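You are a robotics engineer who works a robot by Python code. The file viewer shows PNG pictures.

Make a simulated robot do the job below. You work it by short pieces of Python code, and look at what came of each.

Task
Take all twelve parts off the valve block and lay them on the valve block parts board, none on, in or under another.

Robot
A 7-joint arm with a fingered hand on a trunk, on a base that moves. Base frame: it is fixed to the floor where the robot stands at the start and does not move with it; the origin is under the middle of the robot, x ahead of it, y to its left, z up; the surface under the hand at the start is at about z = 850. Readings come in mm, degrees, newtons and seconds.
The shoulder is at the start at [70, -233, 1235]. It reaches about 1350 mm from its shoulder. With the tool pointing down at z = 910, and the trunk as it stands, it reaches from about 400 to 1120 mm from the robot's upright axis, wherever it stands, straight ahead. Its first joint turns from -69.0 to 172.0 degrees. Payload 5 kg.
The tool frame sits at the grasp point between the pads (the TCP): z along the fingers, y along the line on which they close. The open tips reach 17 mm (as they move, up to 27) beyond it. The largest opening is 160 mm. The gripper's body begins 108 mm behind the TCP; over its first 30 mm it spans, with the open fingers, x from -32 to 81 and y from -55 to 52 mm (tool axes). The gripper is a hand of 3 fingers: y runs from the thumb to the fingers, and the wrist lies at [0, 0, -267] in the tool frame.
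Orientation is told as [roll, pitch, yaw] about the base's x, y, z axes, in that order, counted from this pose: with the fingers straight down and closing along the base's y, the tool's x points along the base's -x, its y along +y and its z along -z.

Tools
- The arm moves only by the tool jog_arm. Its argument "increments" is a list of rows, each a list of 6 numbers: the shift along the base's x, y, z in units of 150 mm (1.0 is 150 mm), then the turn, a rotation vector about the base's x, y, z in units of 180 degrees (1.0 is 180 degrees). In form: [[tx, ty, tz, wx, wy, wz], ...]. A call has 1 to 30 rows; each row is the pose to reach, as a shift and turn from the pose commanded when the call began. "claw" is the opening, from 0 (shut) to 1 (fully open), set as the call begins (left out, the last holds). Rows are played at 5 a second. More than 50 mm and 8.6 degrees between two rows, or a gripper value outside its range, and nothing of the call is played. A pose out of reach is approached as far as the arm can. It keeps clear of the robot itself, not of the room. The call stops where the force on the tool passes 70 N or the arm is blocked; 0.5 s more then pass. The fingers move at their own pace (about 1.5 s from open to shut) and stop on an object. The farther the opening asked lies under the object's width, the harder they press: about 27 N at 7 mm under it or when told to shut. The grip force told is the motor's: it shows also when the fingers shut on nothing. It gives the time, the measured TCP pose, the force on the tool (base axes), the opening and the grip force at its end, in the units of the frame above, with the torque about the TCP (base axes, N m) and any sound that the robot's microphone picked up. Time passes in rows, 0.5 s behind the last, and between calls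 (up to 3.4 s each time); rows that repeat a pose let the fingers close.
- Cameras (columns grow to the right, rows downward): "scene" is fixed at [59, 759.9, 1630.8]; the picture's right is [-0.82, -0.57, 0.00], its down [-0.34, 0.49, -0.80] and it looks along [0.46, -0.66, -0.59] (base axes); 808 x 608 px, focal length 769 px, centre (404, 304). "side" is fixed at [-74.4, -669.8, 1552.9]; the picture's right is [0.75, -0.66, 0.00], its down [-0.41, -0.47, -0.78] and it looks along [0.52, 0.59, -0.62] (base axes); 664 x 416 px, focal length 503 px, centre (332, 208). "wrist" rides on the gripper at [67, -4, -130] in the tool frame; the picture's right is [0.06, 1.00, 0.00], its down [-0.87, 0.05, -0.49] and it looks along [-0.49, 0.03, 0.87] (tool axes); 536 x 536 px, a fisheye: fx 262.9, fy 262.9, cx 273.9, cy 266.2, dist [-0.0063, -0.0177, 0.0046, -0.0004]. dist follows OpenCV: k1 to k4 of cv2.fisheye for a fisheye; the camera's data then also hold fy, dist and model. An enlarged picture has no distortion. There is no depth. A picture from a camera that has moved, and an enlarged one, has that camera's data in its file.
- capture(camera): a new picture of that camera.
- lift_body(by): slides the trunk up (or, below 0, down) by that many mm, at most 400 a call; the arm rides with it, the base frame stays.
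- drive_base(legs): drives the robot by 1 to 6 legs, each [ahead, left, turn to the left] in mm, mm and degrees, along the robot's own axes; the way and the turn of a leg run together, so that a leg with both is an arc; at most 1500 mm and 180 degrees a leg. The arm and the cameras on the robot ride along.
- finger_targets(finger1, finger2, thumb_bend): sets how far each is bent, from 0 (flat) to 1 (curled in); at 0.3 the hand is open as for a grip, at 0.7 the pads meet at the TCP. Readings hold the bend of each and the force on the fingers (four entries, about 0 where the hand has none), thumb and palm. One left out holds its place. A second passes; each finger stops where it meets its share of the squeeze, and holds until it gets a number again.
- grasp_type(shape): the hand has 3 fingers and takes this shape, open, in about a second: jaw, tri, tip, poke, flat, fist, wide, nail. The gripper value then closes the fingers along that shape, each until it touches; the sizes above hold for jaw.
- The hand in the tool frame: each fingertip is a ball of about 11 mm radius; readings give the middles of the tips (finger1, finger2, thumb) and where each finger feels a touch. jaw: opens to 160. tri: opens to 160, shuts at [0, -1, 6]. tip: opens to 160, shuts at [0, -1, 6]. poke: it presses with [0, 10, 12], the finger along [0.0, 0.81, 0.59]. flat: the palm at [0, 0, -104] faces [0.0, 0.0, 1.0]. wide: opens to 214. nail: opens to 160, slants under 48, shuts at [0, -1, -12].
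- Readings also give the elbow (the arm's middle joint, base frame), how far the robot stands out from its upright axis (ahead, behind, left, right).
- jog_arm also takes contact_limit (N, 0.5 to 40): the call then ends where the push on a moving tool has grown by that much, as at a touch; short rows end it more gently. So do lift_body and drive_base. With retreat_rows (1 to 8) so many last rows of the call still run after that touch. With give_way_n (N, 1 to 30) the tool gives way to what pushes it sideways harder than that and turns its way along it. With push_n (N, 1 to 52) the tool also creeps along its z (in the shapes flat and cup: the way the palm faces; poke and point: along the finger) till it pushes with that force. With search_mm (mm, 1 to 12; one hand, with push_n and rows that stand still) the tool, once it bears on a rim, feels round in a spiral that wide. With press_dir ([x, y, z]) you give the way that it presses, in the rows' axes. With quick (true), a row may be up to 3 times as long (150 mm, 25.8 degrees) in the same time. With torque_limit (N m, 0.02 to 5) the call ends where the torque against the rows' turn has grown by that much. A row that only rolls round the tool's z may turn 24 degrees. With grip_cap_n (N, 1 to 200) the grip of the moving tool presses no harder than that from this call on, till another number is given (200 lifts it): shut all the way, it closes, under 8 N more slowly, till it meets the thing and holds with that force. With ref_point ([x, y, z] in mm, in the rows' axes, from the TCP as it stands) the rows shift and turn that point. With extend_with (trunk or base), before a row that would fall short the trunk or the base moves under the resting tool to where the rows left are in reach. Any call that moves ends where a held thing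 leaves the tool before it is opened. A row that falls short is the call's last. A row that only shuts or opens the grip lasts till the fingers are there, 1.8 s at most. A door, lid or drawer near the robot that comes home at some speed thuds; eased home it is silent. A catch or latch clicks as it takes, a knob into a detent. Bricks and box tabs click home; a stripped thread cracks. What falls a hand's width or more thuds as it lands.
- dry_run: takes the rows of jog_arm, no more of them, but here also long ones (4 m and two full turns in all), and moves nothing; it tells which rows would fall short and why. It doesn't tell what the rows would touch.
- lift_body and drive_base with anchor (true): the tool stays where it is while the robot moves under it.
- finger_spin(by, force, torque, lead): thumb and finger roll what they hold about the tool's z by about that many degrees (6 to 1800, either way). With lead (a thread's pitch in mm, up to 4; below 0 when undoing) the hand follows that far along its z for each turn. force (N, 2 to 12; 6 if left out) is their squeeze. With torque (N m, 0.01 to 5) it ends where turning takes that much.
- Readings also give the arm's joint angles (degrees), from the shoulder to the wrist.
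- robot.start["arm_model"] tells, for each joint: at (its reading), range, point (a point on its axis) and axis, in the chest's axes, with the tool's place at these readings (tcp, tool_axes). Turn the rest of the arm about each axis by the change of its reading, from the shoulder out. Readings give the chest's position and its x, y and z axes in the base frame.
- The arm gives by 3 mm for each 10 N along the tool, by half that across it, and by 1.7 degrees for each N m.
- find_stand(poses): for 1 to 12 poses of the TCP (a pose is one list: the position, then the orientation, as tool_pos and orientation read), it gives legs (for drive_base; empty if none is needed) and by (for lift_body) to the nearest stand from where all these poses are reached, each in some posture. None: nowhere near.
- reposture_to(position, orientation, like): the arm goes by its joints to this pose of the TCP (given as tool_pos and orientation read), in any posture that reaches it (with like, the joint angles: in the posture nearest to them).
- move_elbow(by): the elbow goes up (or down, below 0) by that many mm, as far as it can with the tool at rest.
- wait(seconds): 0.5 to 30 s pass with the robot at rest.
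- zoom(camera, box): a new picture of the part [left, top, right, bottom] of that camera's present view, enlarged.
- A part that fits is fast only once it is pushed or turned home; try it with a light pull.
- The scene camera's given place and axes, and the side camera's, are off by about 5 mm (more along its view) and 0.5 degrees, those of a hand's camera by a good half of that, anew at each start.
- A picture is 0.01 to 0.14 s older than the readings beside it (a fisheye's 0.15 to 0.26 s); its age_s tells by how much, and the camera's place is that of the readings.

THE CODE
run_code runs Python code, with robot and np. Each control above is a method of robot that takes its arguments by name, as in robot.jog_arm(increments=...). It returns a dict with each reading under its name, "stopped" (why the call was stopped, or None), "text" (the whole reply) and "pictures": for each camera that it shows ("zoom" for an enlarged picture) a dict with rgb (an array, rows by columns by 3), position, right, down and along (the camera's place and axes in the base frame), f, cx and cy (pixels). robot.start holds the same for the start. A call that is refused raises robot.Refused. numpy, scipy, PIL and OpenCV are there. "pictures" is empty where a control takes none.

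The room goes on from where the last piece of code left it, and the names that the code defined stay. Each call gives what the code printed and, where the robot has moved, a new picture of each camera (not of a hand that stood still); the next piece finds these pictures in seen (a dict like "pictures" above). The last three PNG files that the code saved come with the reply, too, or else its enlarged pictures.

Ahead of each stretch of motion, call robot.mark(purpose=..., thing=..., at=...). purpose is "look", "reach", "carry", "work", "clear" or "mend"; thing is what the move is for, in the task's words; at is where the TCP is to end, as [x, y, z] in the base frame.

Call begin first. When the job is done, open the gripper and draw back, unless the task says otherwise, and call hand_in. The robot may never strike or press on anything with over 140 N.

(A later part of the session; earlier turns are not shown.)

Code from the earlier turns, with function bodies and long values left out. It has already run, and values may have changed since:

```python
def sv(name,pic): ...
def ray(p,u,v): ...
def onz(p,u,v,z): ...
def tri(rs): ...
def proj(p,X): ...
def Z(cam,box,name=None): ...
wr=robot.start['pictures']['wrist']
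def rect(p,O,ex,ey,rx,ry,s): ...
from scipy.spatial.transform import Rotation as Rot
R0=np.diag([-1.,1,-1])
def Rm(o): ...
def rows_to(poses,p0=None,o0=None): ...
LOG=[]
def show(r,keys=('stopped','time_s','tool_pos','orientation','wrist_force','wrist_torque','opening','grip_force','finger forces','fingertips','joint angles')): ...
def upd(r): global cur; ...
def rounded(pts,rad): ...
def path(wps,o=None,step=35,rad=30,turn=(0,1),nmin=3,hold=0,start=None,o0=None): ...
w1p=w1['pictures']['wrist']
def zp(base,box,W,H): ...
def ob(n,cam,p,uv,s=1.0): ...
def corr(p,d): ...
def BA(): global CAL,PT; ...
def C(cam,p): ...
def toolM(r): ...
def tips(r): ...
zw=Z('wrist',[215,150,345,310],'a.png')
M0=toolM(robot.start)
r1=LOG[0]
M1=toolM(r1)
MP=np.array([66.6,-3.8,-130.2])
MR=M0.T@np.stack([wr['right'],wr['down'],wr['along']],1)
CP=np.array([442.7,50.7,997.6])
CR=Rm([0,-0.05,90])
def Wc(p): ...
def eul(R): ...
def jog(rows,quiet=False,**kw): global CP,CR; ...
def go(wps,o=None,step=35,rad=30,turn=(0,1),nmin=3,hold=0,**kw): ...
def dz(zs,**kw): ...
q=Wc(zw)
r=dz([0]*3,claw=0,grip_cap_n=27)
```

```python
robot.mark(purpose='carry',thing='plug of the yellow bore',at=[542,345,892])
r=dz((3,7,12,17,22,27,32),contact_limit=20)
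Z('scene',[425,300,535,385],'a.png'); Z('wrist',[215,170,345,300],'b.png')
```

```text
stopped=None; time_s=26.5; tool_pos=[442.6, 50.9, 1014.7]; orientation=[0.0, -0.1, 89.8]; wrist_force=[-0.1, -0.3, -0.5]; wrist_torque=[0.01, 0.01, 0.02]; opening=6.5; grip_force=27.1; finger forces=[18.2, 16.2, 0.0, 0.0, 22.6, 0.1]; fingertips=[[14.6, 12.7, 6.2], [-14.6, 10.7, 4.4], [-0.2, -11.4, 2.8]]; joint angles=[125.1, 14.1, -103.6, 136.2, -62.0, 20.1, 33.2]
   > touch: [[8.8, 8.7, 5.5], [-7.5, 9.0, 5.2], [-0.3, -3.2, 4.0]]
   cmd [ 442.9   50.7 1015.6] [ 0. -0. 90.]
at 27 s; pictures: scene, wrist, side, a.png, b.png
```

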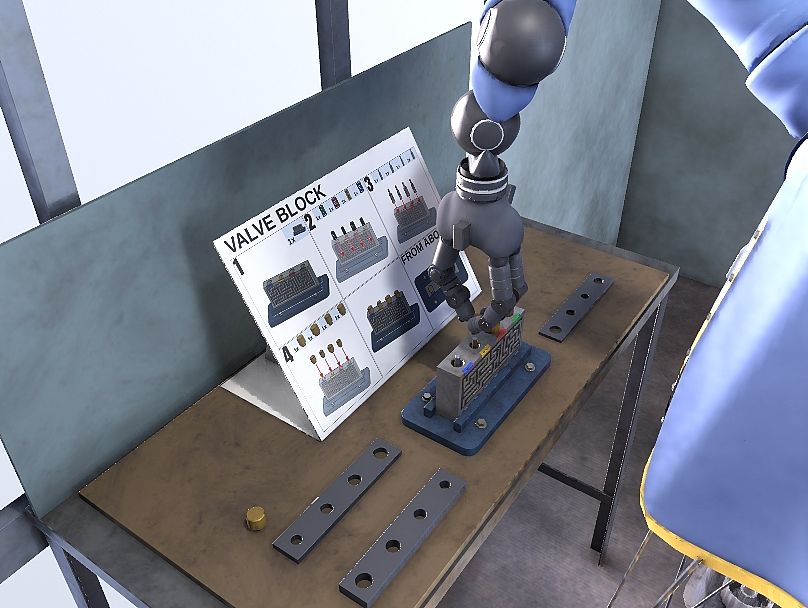

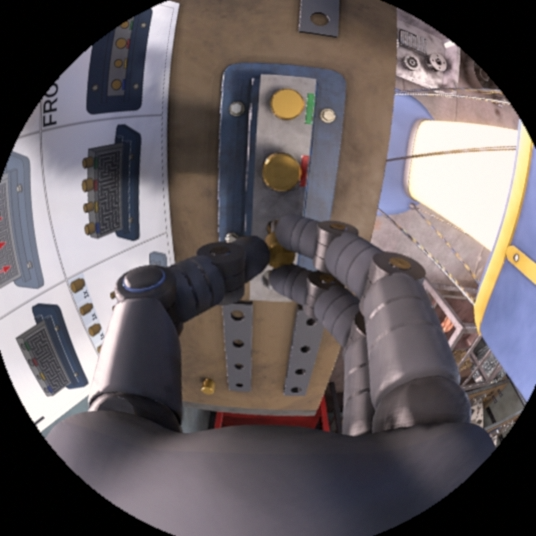

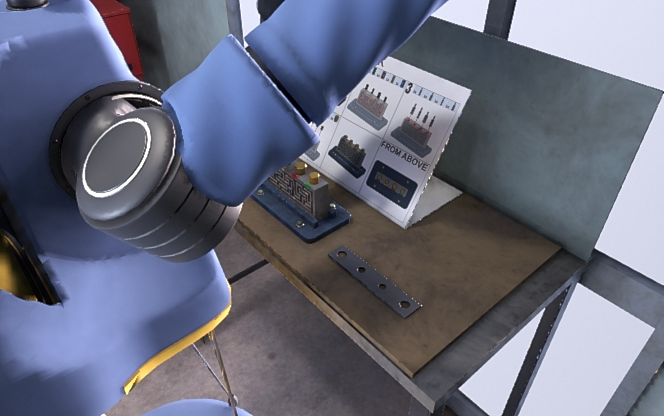

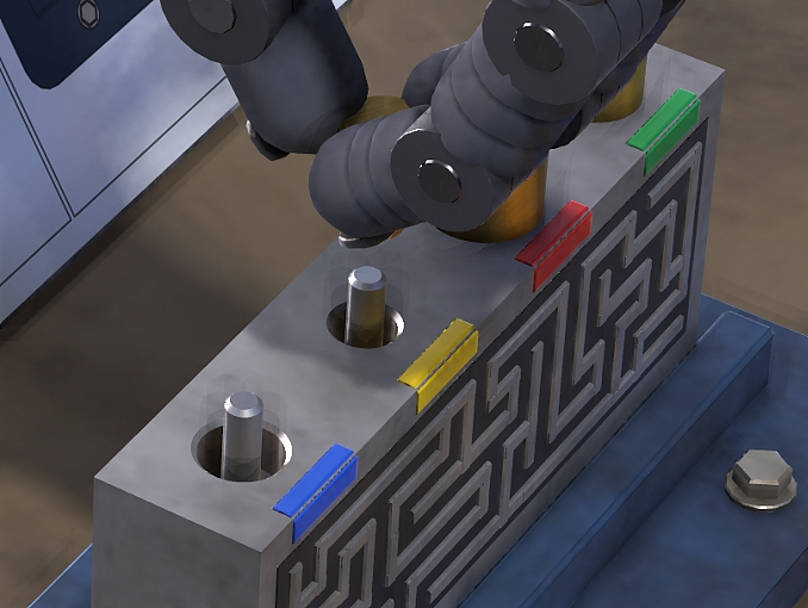

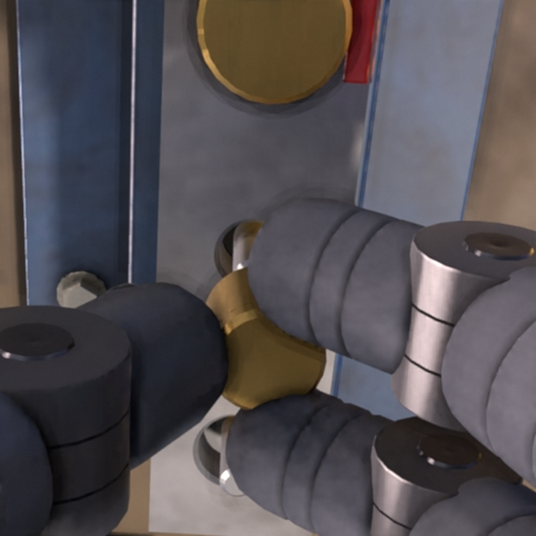

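```python
def set_plug(name,x,y,zpre=899):
    robot.mark(purpose='carry',thing=name,at=[x,y,891])
    r=go([[CP[0]+2,CP[1]+12,1024],[480,200,1015],[x,y,950],[x,y,zpre]],o=[0,0,90],step=36,rad=45)
    if r['stopped'] or r['opening']<3: return False
    r=dz((-3,-5,-7,-9,-11,-13,-15),contact_limit=2.5)
    if not r['stopped']: return False
    robot.mark(purpose='clear',thing=name,at=[x,y,940])
    dz([0]*2,claw=38/160,quiet=True); return True
ok=set_plug('plug of the yellow bore',542,345)
if ok:
    robot.mark(purpose='reach',thing='plug of the red bore',at=[442.4,6.8,983.5])
    r=go([[542,345,960],[480,170,1030],[442.4,6.8,1030],[442.4,6.8,998]],o=[0,0,90],step=36,rad=40)
    zw=Z('wrist',[215,150,345,310],'a.png'); q=Wc(zw); print(proj(q,[[440.3,6.8,983],[440,-37.2,983]]))
```

```text
stopped=None; time_s=30.5; tool_pos=[542.6, 346.0, 898.8]; orientation=[0.0, 0.0, 90.0]; wrist_force=[0.3, 0.4, -1.1]; wrist_torque=[-0.02, -0.01, 0.04]; opening=6.5; grip_force=27.0; finger forces=[19.1, 17.1, 0.0, 0.1, 22.5, 0.1]; fingertips=[[14.6, 12.7, 6.2], [-14.6, 10.7, 4.4], [-0.2, -11.4, 2.8]]; joint angles=[114.8, -15.9, -111.0, 97.3, -59.3, 20.0, 24.4]
   > touch: [[9.1, 9.2, 4.5], [-8.2, 9.6, 5.4], [0.0, -2.3, 3.4]]
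   cmd [542. 345. 899.] [ 0.  0. 90.]
stopped=stopped in row 6: the force on the tool changed by as much as was asked; the commanded pose now lies on the row's line, as far along as the tool got; time_s=32.3; tool_pos=[542.8, 345.2, 889.3]; orientation=[0.1, 0.0, 90.0]; wrist_force=[0.2, -0.4, 0.5]; wrist_torque=[0.03, -0.04, 0.01]; opening=6.5; grip_force=27.1; finger forces=[19.4, 17.3, 0.0, 0.0, 23.0, 0.0]; fingertips=[[14.6, 12.7, 6.2], [-15.0, 10.1, 5.1], [-0.2, -11.4, 2.8]]; joint angles=[114.1, -16.0, -111.4, 97.2, -59.1, 19.4, 24.4]
   > touch: [[9.1, 8.8, 4.7], [-7.9, 8.2, 4.8], [-0.3, -2.6, 3.2]]
   cmd [542.  345.  889.3] [ 0.  0. 90.]
stopped=None; time_s=38.2; tool_pos=[443.9, 7.2, 999.8]; orientation=[0.0, 0.0, 90.0]; wrist_force=[-0.5, 0.3, 0.1]; wrist_torque=[-0.05, 0.02, -0.01]; opening=37.9; grip_force=0.0; finger forces=[0.0, 0.0, 0.0, 0.2, 0.0, 0.0]; fingertips=[[15.5, 30.2, 5.8], [-14.6, 29.6, 5.9], [-0.6, -30.9, 4.5]]; joint angles=[123.6, 18.5, -105.3, 139.6, -63.2, 17.4, 31.1]
   cmd [442.4   6.8 998. ] [ 0.  0. 90.]
[[253.8 336. ]
 [272.2 109.2]]
at 38 s; pictures: scene, wrist, side, a.png
```

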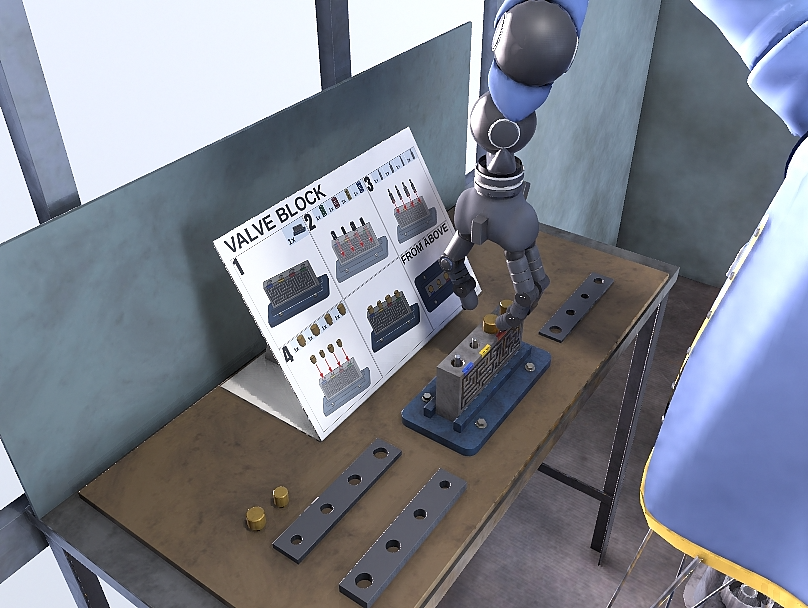

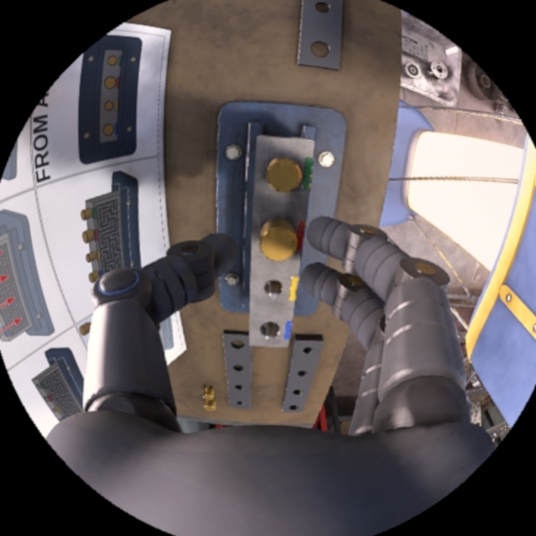

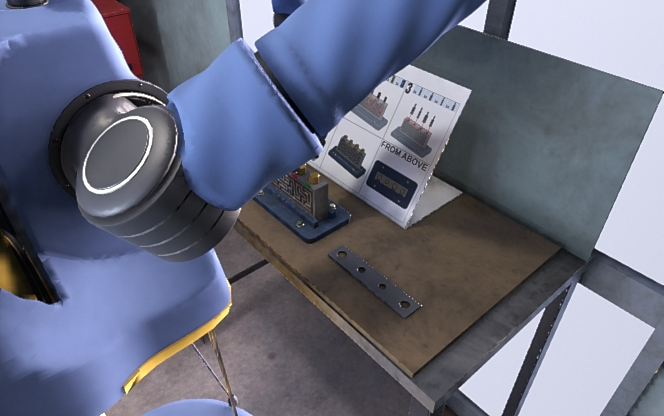

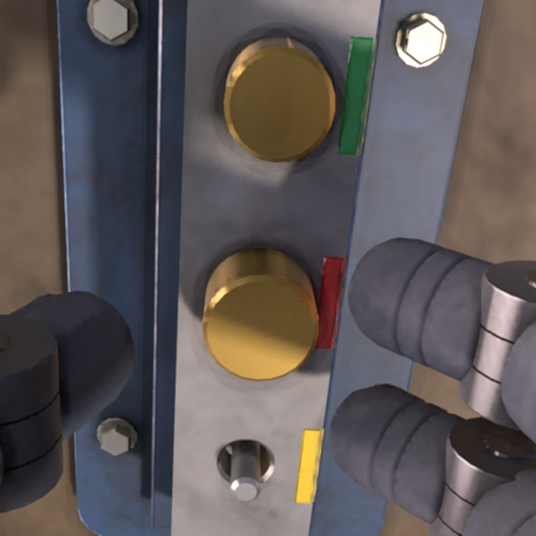

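```python
print(onz(q,261,329,983-1.2),onz(q,279,104,983-1.2))
r=go([[441.3,6.5,982.8]],step=8)
r=dz([0]*3,claw=0,grip_cap_n=27)
if min(r['finger forces'][0],r['finger forces'][1],r['finger forces'][4])>3:
    robot.mark(purpose='carry',thing='plug of the red bore',at=[542,305,891])
    r=dz((3,7,12,17,22,27,32),contact_limit=22)
Z('scene',[440,280,550,365],'a.png'); Z('wrist',[215,170,345,300],'b.png')
```

```text
[438.9   5.7 981.8] [438.8 -38.  981.8]
stopped=None; time_s=39.1; tool_pos=[441.8, 9.0, 982.3]; orientation=[0.1, 0.0, 90.0]; wrist_force=[-0.4, 0.2, -1.2]; wrist_torque=[0.03, 0.01, -0.02]; opening=37.9; grip_force=0.0; finger forces=[0.1, 0.0, 0.1, 0.1, 0.0, 0.0]; fingertips=[[15.5, 30.2, 5.8], [-14.6, 29.6, 5.9], [-0.6, -30.9, 4.5]]; joint angles=[122.6, 17.7, -106.5, 139.9, -62.6, 15.4, 31.6]
   cmd [441.3   6.5 982.8] [ 0.  0. 90.]
stopped=None; time_s=41.1; tool_pos=[442.9, 7.1, 982.0]; orientation=[0.0, 0.0, 90.0]; wrist_force=[1.1, 0.7, -0.1]; wrist_torque=[0.0, 0.01, -0.01]; opening=13.0; grip_force=26.8; finger forces=[14.8, 13.1, 0.0, 0.0, 25.5, 0.0]; fingertips=[[14.4, 16.7, 6.5], [-14.6, 15.4, 5.4], [0.3, -15.9, 4.6]]; joint angles=[122.5, 17.7, -106.6, 139.9, -62.6, 15.2, 31.5]
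   > touch: [[10.1, 12.3, 5.6], [-8.8, 11.7, 6.0], [0.6, -6.9, 4.2]]
   > heard: pop
   cmd [441.3   6.5 982.8] [ 0.  0. 90.]
stopped=None; time_s=43.0; tool_pos=[442.5, 8.7, 1014.6]; orientation=[0.0, 0.0, 90.0]; wrist_force=[-0.1, -0.1, -0.2]; wrist_torque=[0.01, 0.0, -0.01]; opening=12.7; grip_force=26.5; finger forces=[17.2, 15.1, 0.1, 0.1, 24.3, 0.0]; fingertips=[[14.4, 16.7, 6.5], [-14.8, 16.1, 5.8], [0.4, -14.5, 3.6]]; joint angles=[125.0, 19.0, -104.2, 139.5, -63.3, 19.5, 31.2]
   > touch: [[9.2, 12.0, 5.7], [-9.6, 12.0, 6.2], [0.6, -7.3, 4.9]]
   cmd [ 441.3    6.5 1014.8] [ 0.  0. 90.]
at 43 s; pictures: scene, wrist, side, a.png, b.png
```

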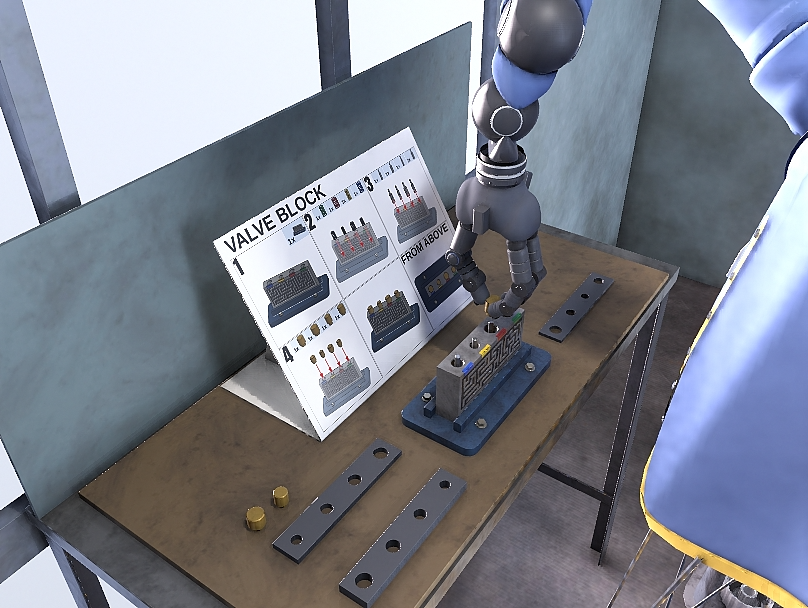

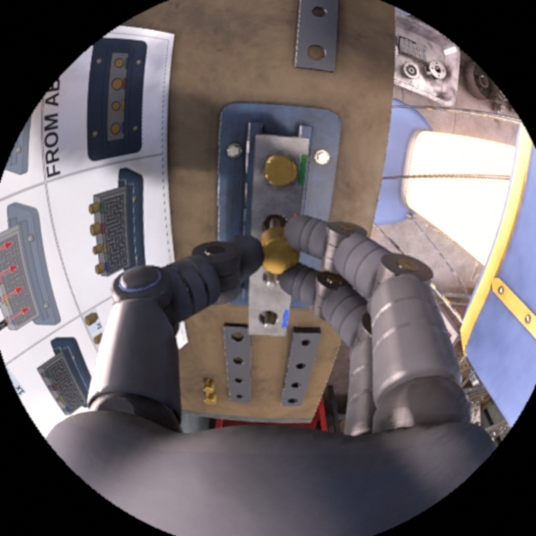

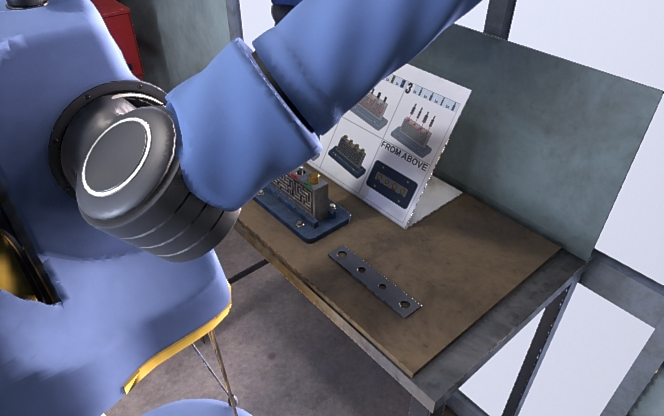

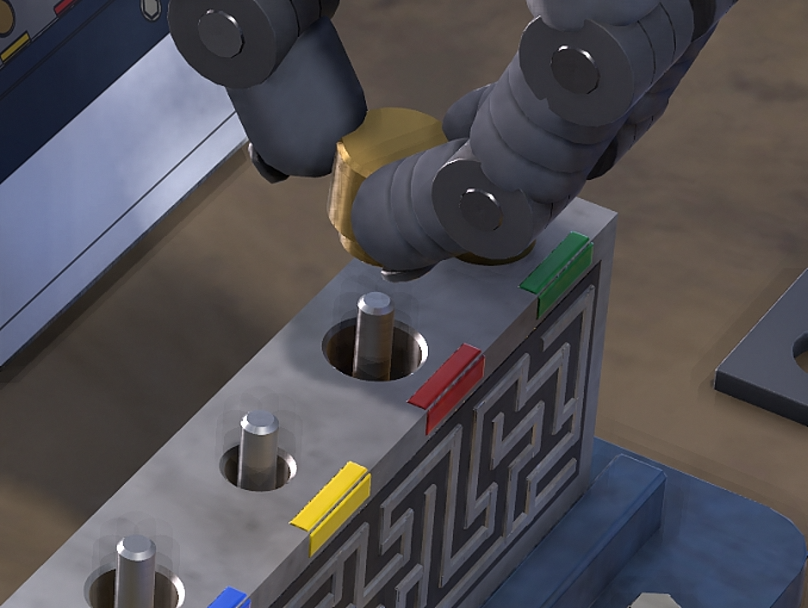

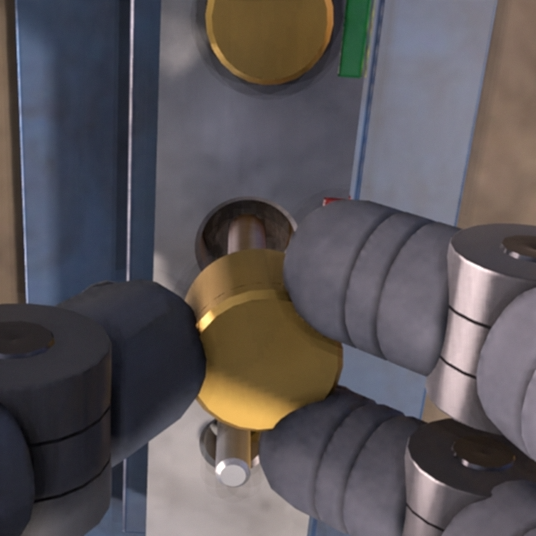

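```python
ok=set_plug('plug of the red bore',542,304,zpre=897)
if ok:
    robot.mark(purpose='reach',thing='plug of the green bore',at=[441.2,-37.3,983])
    r=go([[542,304,960],[480,150,1025],[441.2,-37.3,1028],[441.2,-37.3,997]],o=[0,0,90],step=36,rad=40)
    zw=Z('wrist',[215,150,345,310],'a.png'); q=Wc(zw); print(proj(q,[[438.8,-37.3,983]]))
```

```text
stopped=None; time_s=47.2; tool_pos=[542.1, 304.8, 897.8]; orientation=[0.0, 0.0, 90.0]; wrist_force=[0.0, 0.4, -0.4]; wrist_torque=[0.01, 0.0, 0.04]; opening=11.8; grip_force=27.1; finger forces=[17.2, 16.3, 0.0, 0.0, 22.6, 0.0]; fingertips=[[14.4, 16.7, 6.5], [-14.8, 16.1, 5.8], [0.4, -14.5, 3.6]]; joint angles=[114.6, -11.8, -110.9, 102.2, -59.6, 18.0, 24.7]
   > touch: [[9.6, 13.0, 5.9], [-8.9, 12.7, 5.3], [0.8, -6.6, 4.8]]
   cmd [542. 304. 897.] [ 0.  0. 90.]
stopped=stopped in row 6: the force on the tool changed by as much as was asked; the commanded pose now lies on the row's line, as far along as the tool got; time_s=48.8; tool_pos=[542.5, 304.9, 888.7]; orientation=[0.1, 0.0, 90.0]; wrist_force=[1.0, 0.6, -0.1]; wrist_torque=[0.01, -0.02, 0.05]; opening=12.7; grip_force=27.5; finger forces=[19.3, 17.6, 0.1, 0.1, 24.7, 0.0]; fingertips=[[15.1, 15.9, 4.6], [-14.8, 15.6, 5.0], [0.4, -14.5, 3.6]]; joint angles=[113.9, -12.1, -111.3, 102.1, -59.4, 17.3, 24.7]
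   > touch: [[10.4, 12.0, 6.0], [-9.0, 11.1, 5.7], [0.8, -7.2, 4.8]]
   cmd [542.  304.  888.7] [ 0.  0. 90.]
stopped=None; time_s=55.0; tool_pos=[441.0, -36.9, 997.0]; orientation=[0.1, -0.1, 89.8]; wrist_force=[-0.6, -0.7, -0.8]; wrist_torque=[0.0, -0.01, -0.01]; opening=38.1; grip_force=0.0; finger forces=[0.0, 0.0, 0.0, 0.0, 0.0, 0.0]; fingertips=[[14.8, 30.2, 5.8], [-15.2, 29.9, 6.5], [0.3, -31.3, 5.1]]; joint angles=[124.1, 23.7, -106.5, 142.7, -64.1, 17.1, 28.5]
   cmd [441.2 -37.3 997. ] [ 0.  0. 90.]
[[255.4 338.2]]
at 55 s; pictures: scene, wrist, side, a.png
```

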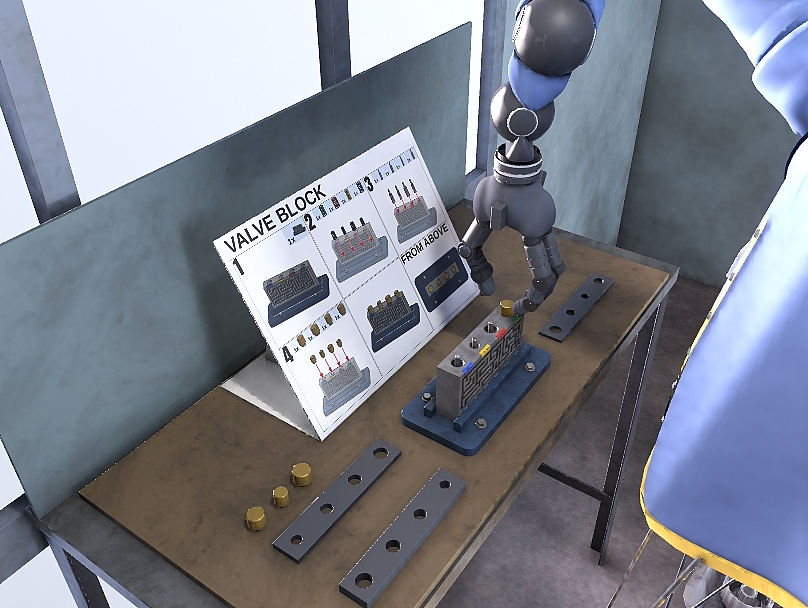

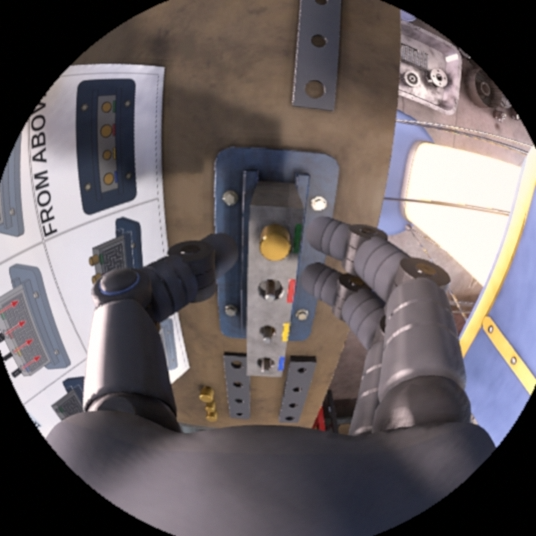

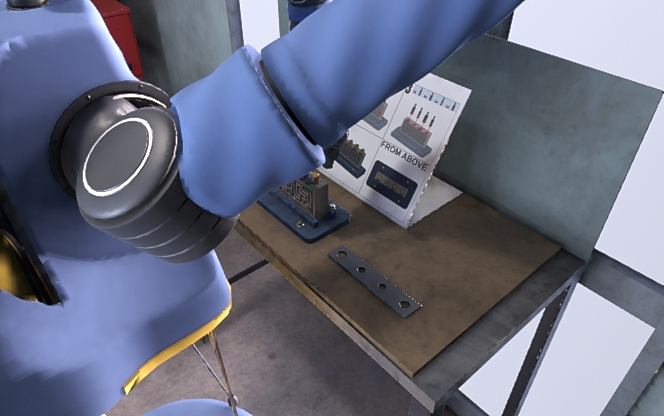

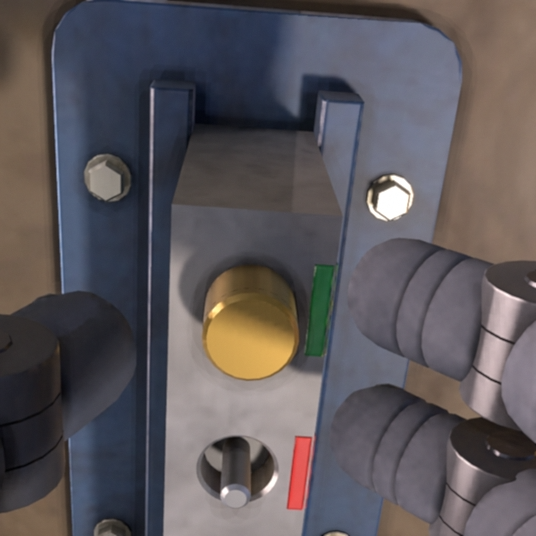

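```python
r=go([[442.0,-37.4,983.0]],step=8)
r=dz([0]*3,claw=0,grip_cap_n=27)
if min(r['finger forces'][0],r['finger forces'][1],r['finger forces'][4])>3:
    robot.mark(purpose='carry',thing='plug of the green bore',at=[540,264,889])
    r=dz((3,7,12,17,22,27,32),contact_limit=22)
Z('scene',[455,265,565,350],'a.png'); Z('wrist',[215,170,345,300],'b.png')
```

```text
stopped=None; time_s=55.9; tool_pos=[442.3, -37.7, 981.6]; orientation=[0.1, 0.0, 89.8]; wrist_force=[-0.5, -0.4, 0.3]; wrist_torque=[0.02, -0.03, 0.03]; opening=38.1; grip_force=0.1; finger forces=[0.1, 0.0, 0.1, 0.0, 0.0, 0.0]; fingertips=[[14.8, 30.2, 5.8], [-15.2, 29.9, 6.5], [0.3, -31.3, 5.1]]; joint angles=[123.2, 23.0, -107.8, 142.7, -63.5, 15.2, 28.7]
   cmd [442.  -37.4 983. ] [ 0.  0. 90.]
stopped=None; time_s=58.8; tool_pos=[441.2, -37.3, 983.1]; orientation=[0.1, -0.2, 90.0]; wrist_force=[0.6, 1.7, -0.2]; wrist_torque=[0.04, 0.03, 0.02]; opening=9.3; grip_force=24.7; finger forces=[9.3, 10.3, 0.0, 0.0, 18.3, 0.0]; fingertips=[[15.8, 14.2, 6.3], [-14.2, 12.6, 6.7], [-0.2, -14.8, 3.8]]; joint angles=[123.2, 23.2, -107.7, 142.8, -63.5, 15.2, 28.6]
   > touch: [[8.5, 9.7, 6.0], [-9.8, 9.0, 5.7], [-0.3, -6.2, 3.8]]
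   > heard: pop
   cmd [442.  -37.4 983. ] [ 0.  0. 90.]
stopped=None; time_s=60.8; tool_pos=[444.0, -36.8, 1014.7]; orientation=[0.1, -0.1, 90.0]; wrist_force=[-0.6, -0.1, -0.8]; wrist_torque=[0.02, 0.03, -0.03]; opening=9.3; grip_force=26.8; finger forces=[12.9, 12.5, 0.1, 0.1, 22.5, 0.2]; fingertips=[[15.0, 13.5, 4.7], [-14.7, 11.3, 5.7], [-0.6, -14.1, 3.8]]; joint angles=[125.7, 24.4, -105.4, 142.4, -64.2, 19.6, 28.2]
   > touch: [[9.2, 8.5, 6.0], [-9.2, 8.4, 6.0], [0.1, -6.3, 4.0]]
   cmd [ 442.   -37.4 1015. ] [ 0.  0. 90.]
at 61 s; pictures: scene, wrist, side, a.png, b.png
```

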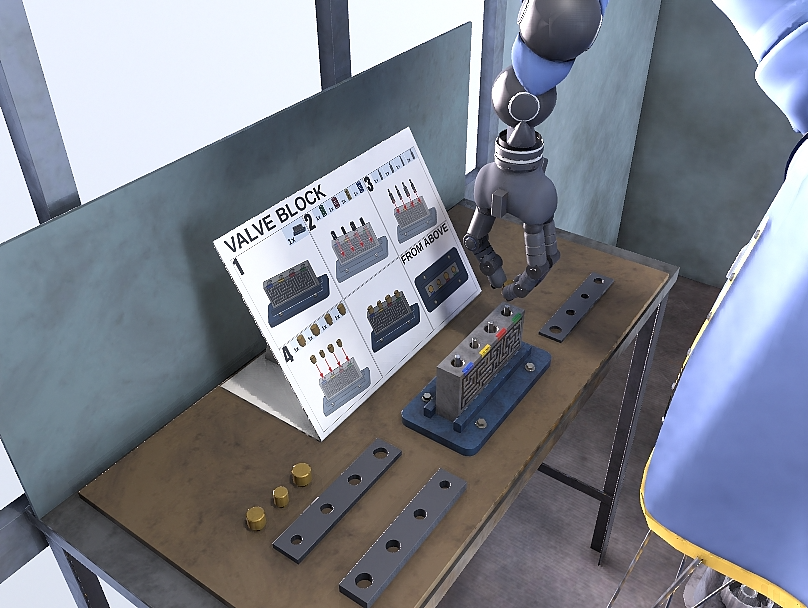

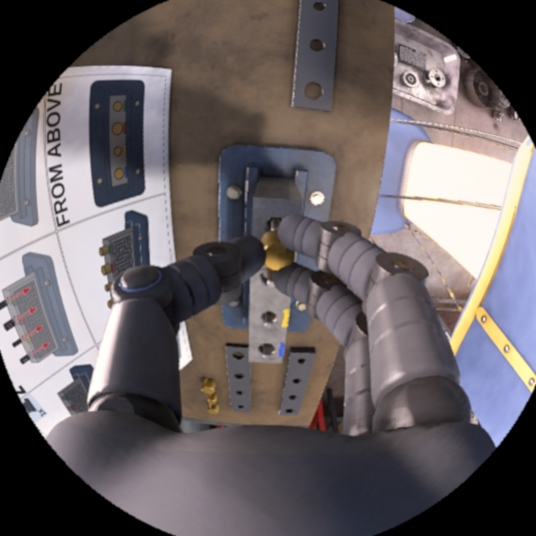

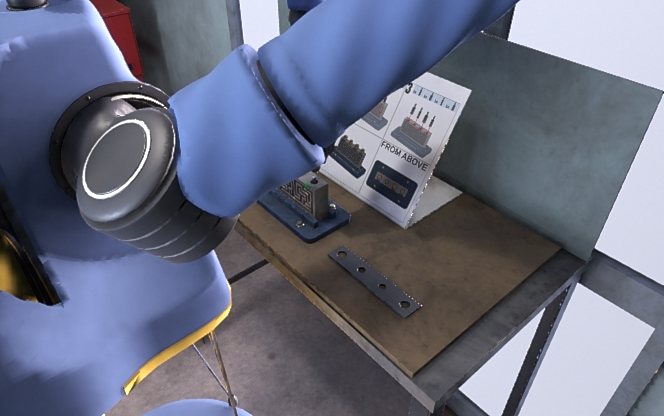

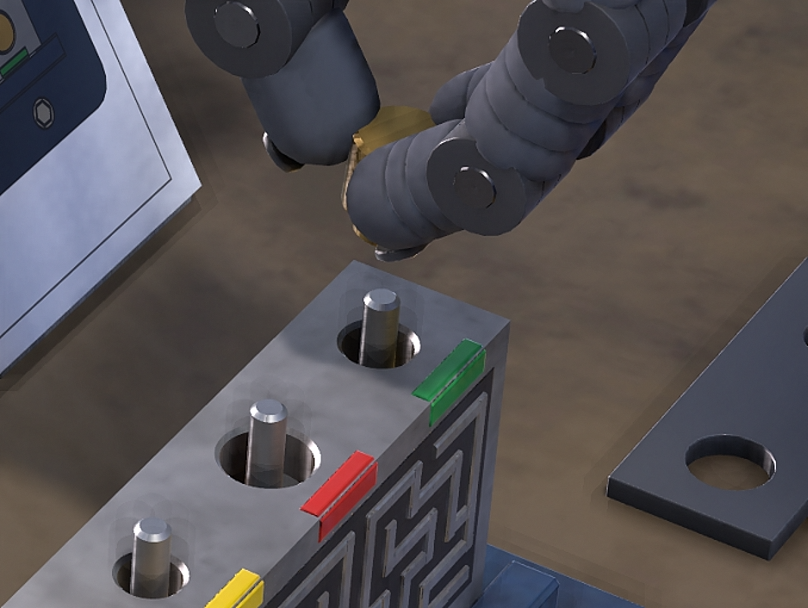

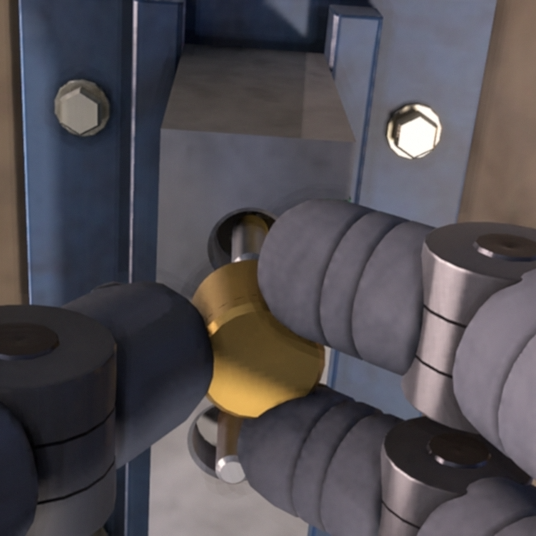

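```python
ok=set_plug('plug of the green bore',540,264,zpre=897)
if ok:
    robot.mark(purpose='reach',thing='spool of the blue bore',at=[441,94.5,1030])
    r=go([[540,264,965],[470,140,1030],[441,94.5,1030]],o=[0,0,90],step=36,rad=40)
    r=upd(robot.grasp_type(shape='nail')); print(r['text'])
```

```text
stopped=None; time_s=65.1; tool_pos=[540.8, 263.7, 897.8]; orientation=[0.1, -0.1, 90.0]; wrist_force=[0.1, 0.1, 0.3]; wrist_torque=[-0.01, 0.0, 0.02]; opening=9.2; grip_force=26.8; finger forces=[13.3, 12.9, 0.0, 0.1, 21.8, 0.1]; fingertips=[[15.3, 12.9, 5.1], [-14.7, 11.3, 5.7], [-0.6, -14.1, 3.8]]; joint angles=[114.3, -7.9, -110.8, 106.8, -60.1, 16.1, 24.7]
   > touch: [[9.1, 9.2, 5.2], [-8.6, 7.8, 5.6], [0.4, -6.1, 5.4]]
   cmd [540. 264. 897.] [ 0.  0. 90.]
stopped=stopped in row 6: the force on the tool changed by as much as was asked; the commanded pose now lies on the row's line, as far along as the tool got; time_s=66.8; tool_pos=[540.0, 265.5, 889.7]; orientation=[0.2, -0.1, 90.0]; wrist_force=[0.5, -0.1, 0.1]; wrist_torque=[-0.07, 0.03, 0.04]; opening=9.4; grip_force=26.8; finger forces=[15.7, 14.0, 0.1, 0.0, 23.0, 0.1]; fingertips=[[15.3, 12.9, 5.1], [-14.7, 11.3, 5.7], [-0.6, -14.1, 3.8]]; joint angles=[113.6, -8.1, -111.2, 106.7, -60.0, 15.5, 24.7]
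   > touch: [[9.5, 8.5, 6.2], [-9.3, 8.0, 5.4], [0.6, -5.8, 5.4]]
   cmd [540.  264.  889.7] [ 0.  0. 90.]
stopped=None; time_s=70.9; tool_pos=[442.0, 95.4, 1029.0]; orientation=[0.0, -0.1, 89.9]; wrist_force=[0.1, -0.7, -0.2]; wrist_torque=[-0.06, 0.01, 0.01]; opening=39.2; grip_force=0.1; finger forces=[0.0, 0.0, 0.0, 0.1, 0.1, 0.0]; fingertips=[[15.7, 30.4, 6.2], [-15.3, 29.5, 6.0], [0.2, -30.4, 4.2]]; joint angles=[124.5, 10.3, -100.4, 132.6, -63.6, 21.9, 34.6]
   cmd [ 441.    94.5 1030. ] [ 0.  0. 90.]
time_s: 71.8
tool_pos: [442.0, 95.3, 1029.1]
orientation: [0.1, -0.2, 89.9]
wrist_force: [0.0, 0.8, 0.2]
wrist_torque: [0.0, 0.01, -0.01]
opening: 159.0
grip_force: 0.0
shape: nail
bend: [0.32, 0.31, 0.32]
finger forces: [0.1, 0.1, 0.0, 0.1, 0.0, 0.1]
fingertips: [[15.0, 87.2, 6.7], [-14.5, 88.5, 7.2], [-0.6, -90.5, 6.1]]
joint angles: [124.5, 10.2, -100.4, 132.6, -63.6, 22.0, 34.5]
elbow: [534.3, -296.9, 1544.5]
trunk travel left (down, up): [-625.0, 315.0]
robot x, y, heading: [0.5, 0.1, -0.0]
stands out: [639.0, 280.0, 280.0, 391.0]
chest position: [4.5, -1.8, 1234.8]
chest axes: [[1.0, 0.0, -0.0038], [0.0, 1.0, 0.0018], [0.0038, -0.0018, 1.0]]
at 72 s; pictures: scene, wrist, side
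```

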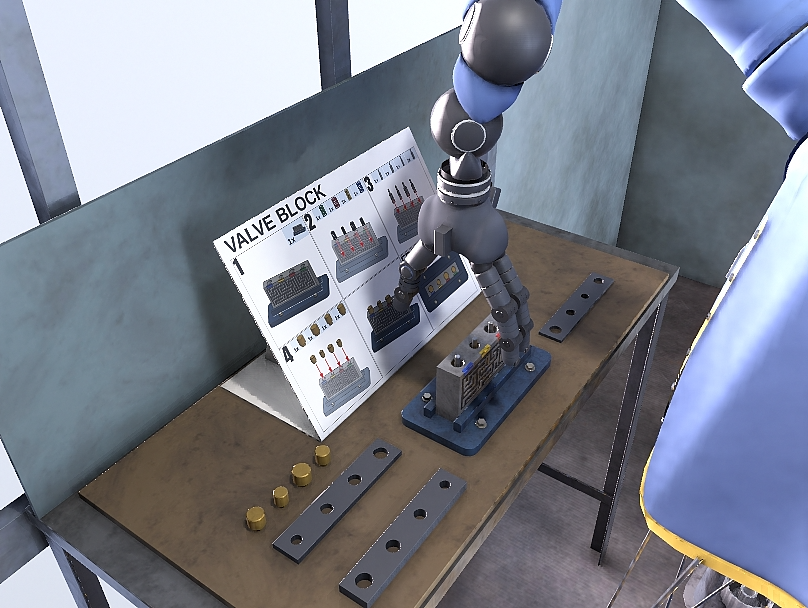

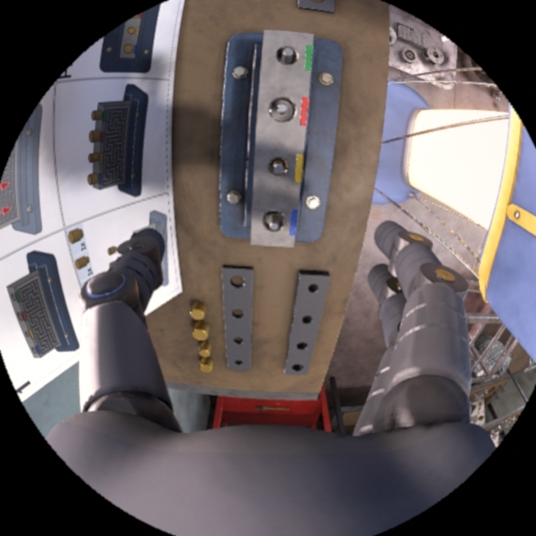

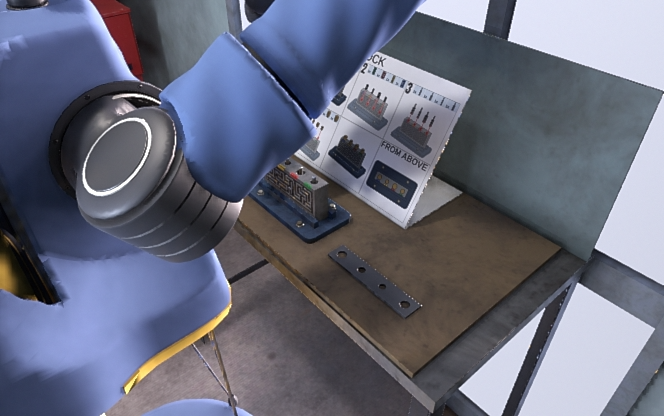

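```python
r=go([[441,94.5,1003]],o=[0,0,90],step=7,nmin=7,claw=17/160)
print(r['bend'])
zw=Z('wrist',[205,170,345,310],'a.png'); zs=Z('scene',[415,300,525,385],'b.png')
```

```text
stopped=None; time_s=73.7; tool_pos=[440.0, 94.2, 1002.9]; orientation=[0.0, -0.1, 89.9]; wrist_force=[0.0, 0.1, 0.0]; wrist_torque=[-0.03, 0.02, 0.03]; opening=45.8; grip_force=0.0; finger forces=[0.1, 0.0, 0.0, 0.1, 0.1, 0.1]; fingertips=[[15.1, 26.4, -12.8], [-15.2, 26.0, -12.1], [-0.8, -38.3, -7.1]]; joint angles=[122.8, 9.4, -102.2, 133.0, -62.9, 19.0, 34.9]
   cmd [ 441.    94.5 1003. ] [ 0.  0. 90.]
[0.67, 0.67, 0.42]
at 74 s; pictures: scene, wrist, side, a.png, b.png
```

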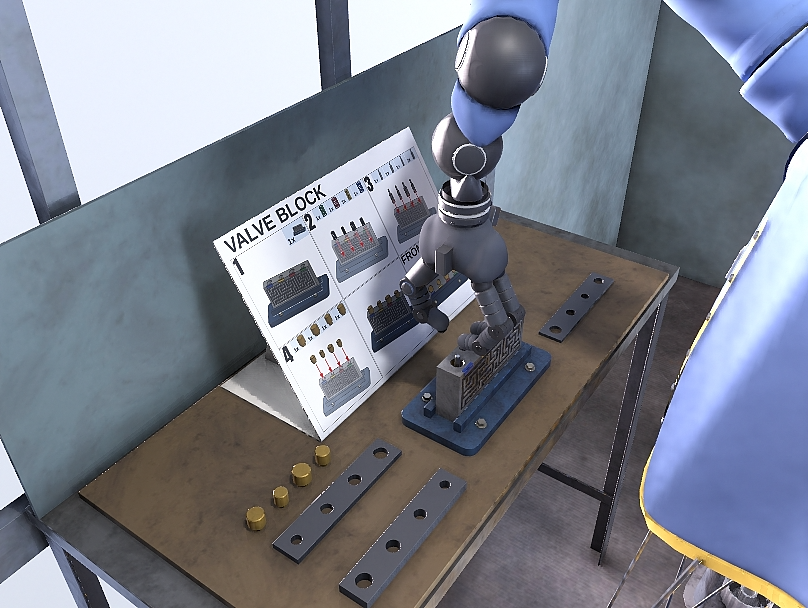

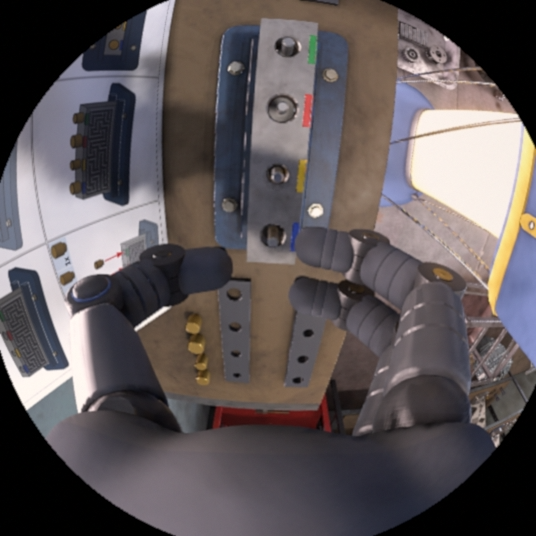

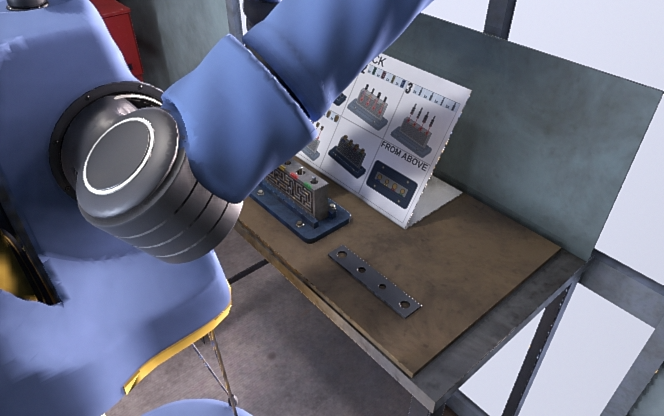

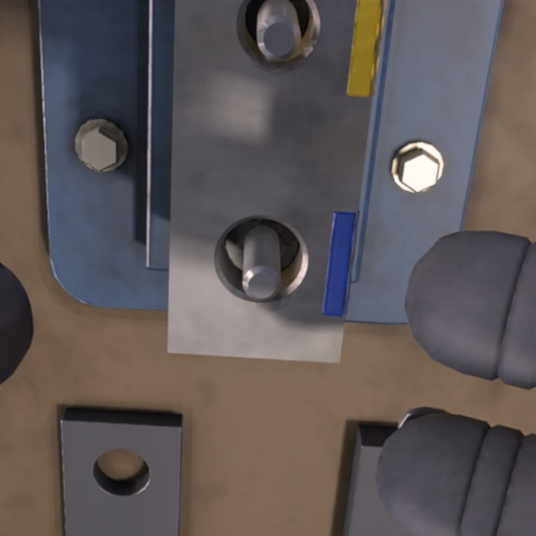

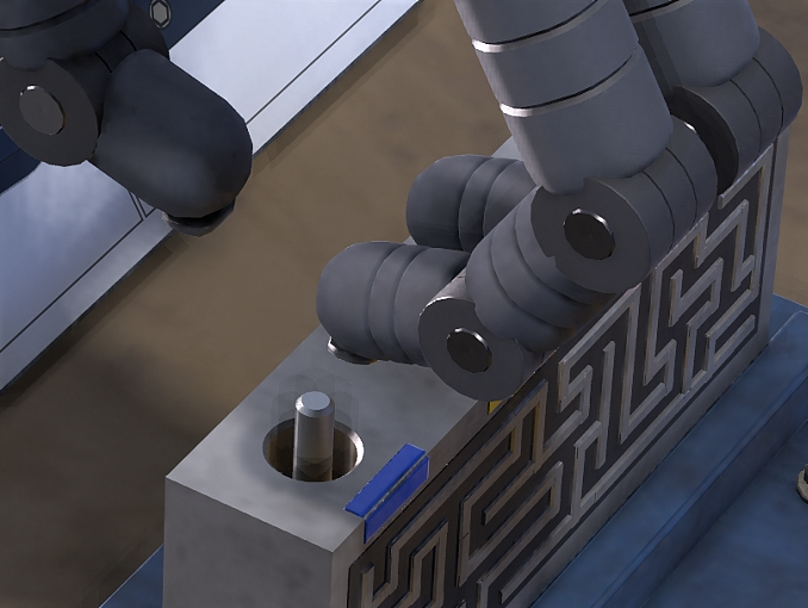

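```python
zw=Z('wrist',[205,170,345,310],'a.png'); zs=Z('scene',[415,300,525,385],'b.png')
print(robot.dry_run(increments=[[0]*6])['text'])
```

```text
every row is in reach
fingertips at the last pose, as now bent (base frame): [[422.0, 80.0, 1014.0], [422.0, 110.0, 1015.0], [467.0, 95.0, 1015.0]]
at 74 s; pictures: scene, wrist, side, a.png, b.png
```

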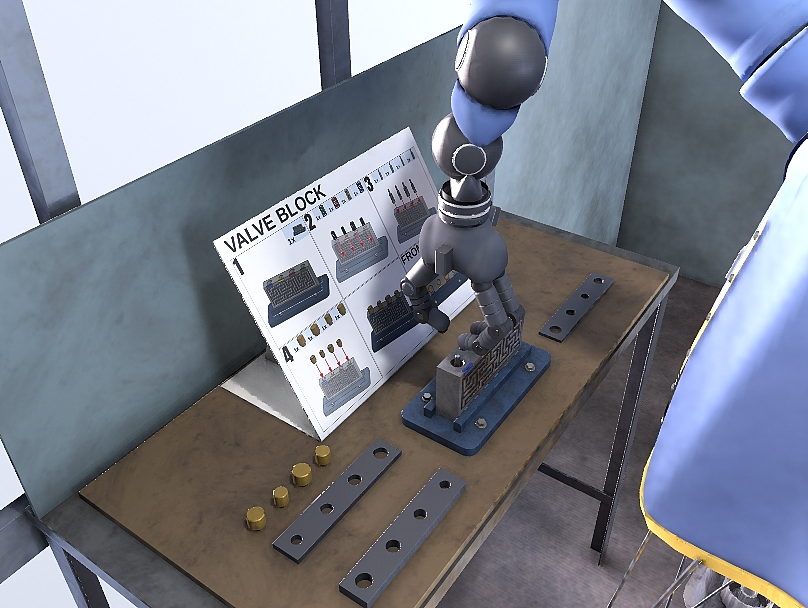

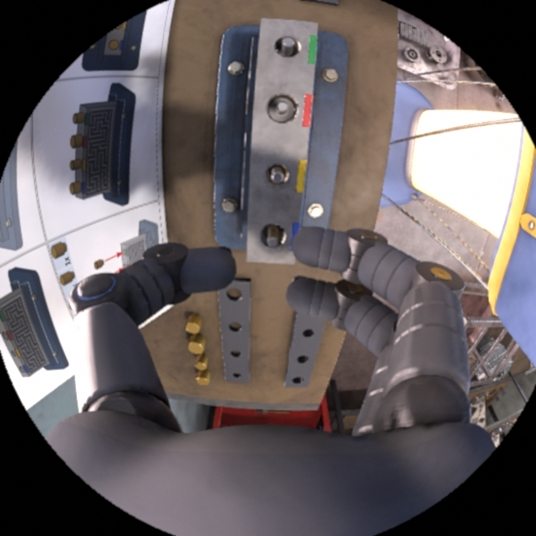

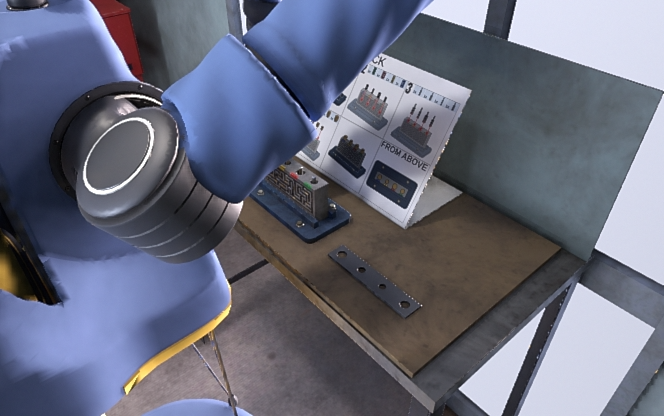

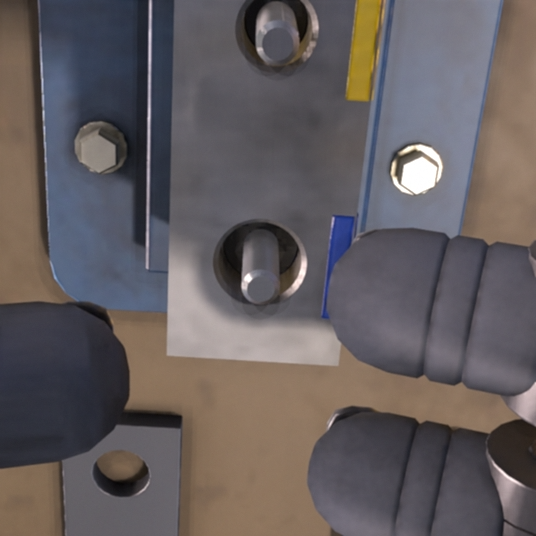

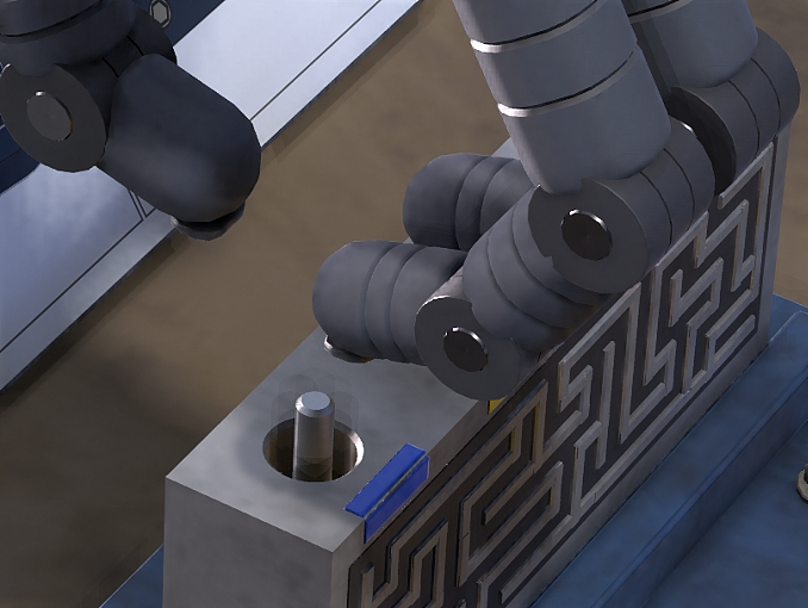

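```python
q=Wc(zw); print(onz(q,260,261.5,966),onz(q,260,286,977.7),onz(q,277,32,966),onz(q,278,47,977.7))
robot.mark(purpose='reach',thing='spool of the blue bore',at=[439.3,86.8,967.5])
r=go([[439.3,86.8,990],[439.3,86.8,973]],o=[0,0,90],step=8,rad=8,claw=11/160)
print(r['bend'])
zw=Z('wrist',[225,205,325,305],'a.png'); zs=Z('scene',[415,310,515,385],'b.png')
```

```text
[441.  96. 966.] [441.   96.  977.7] [440.7  52.9 966. ] [440.6  53.3 977.7]
stopped=None; time_s=75.8; tool_pos=[439.3, 87.2, 972.3]; orientation=[0.1, -0.1, 89.9]; wrist_force=[0.2, -0.9, 0.2]; wrist_torque=[-0.02, 0.03, 0.0]; opening=10.8; grip_force=0.0; finger forces=[0.1, 0.0, 0.0, 0.0, 0.0, 0.1]; fingertips=[[15.5, 16.7, -12.3], [-15.6, 16.2, -11.8], [-0.3, -18.1, -12.3]]; joint angles=[120.3, 9.1, -104.0, 134.0, -62.9, 15.4, 35.1]
   cmd [439.3  86.8 973. ] [ 0.  0. 90.]
[0.72, 0.72, 0.58]
at 76 s; pictures: scene, wrist, side, a.png, b.png
```

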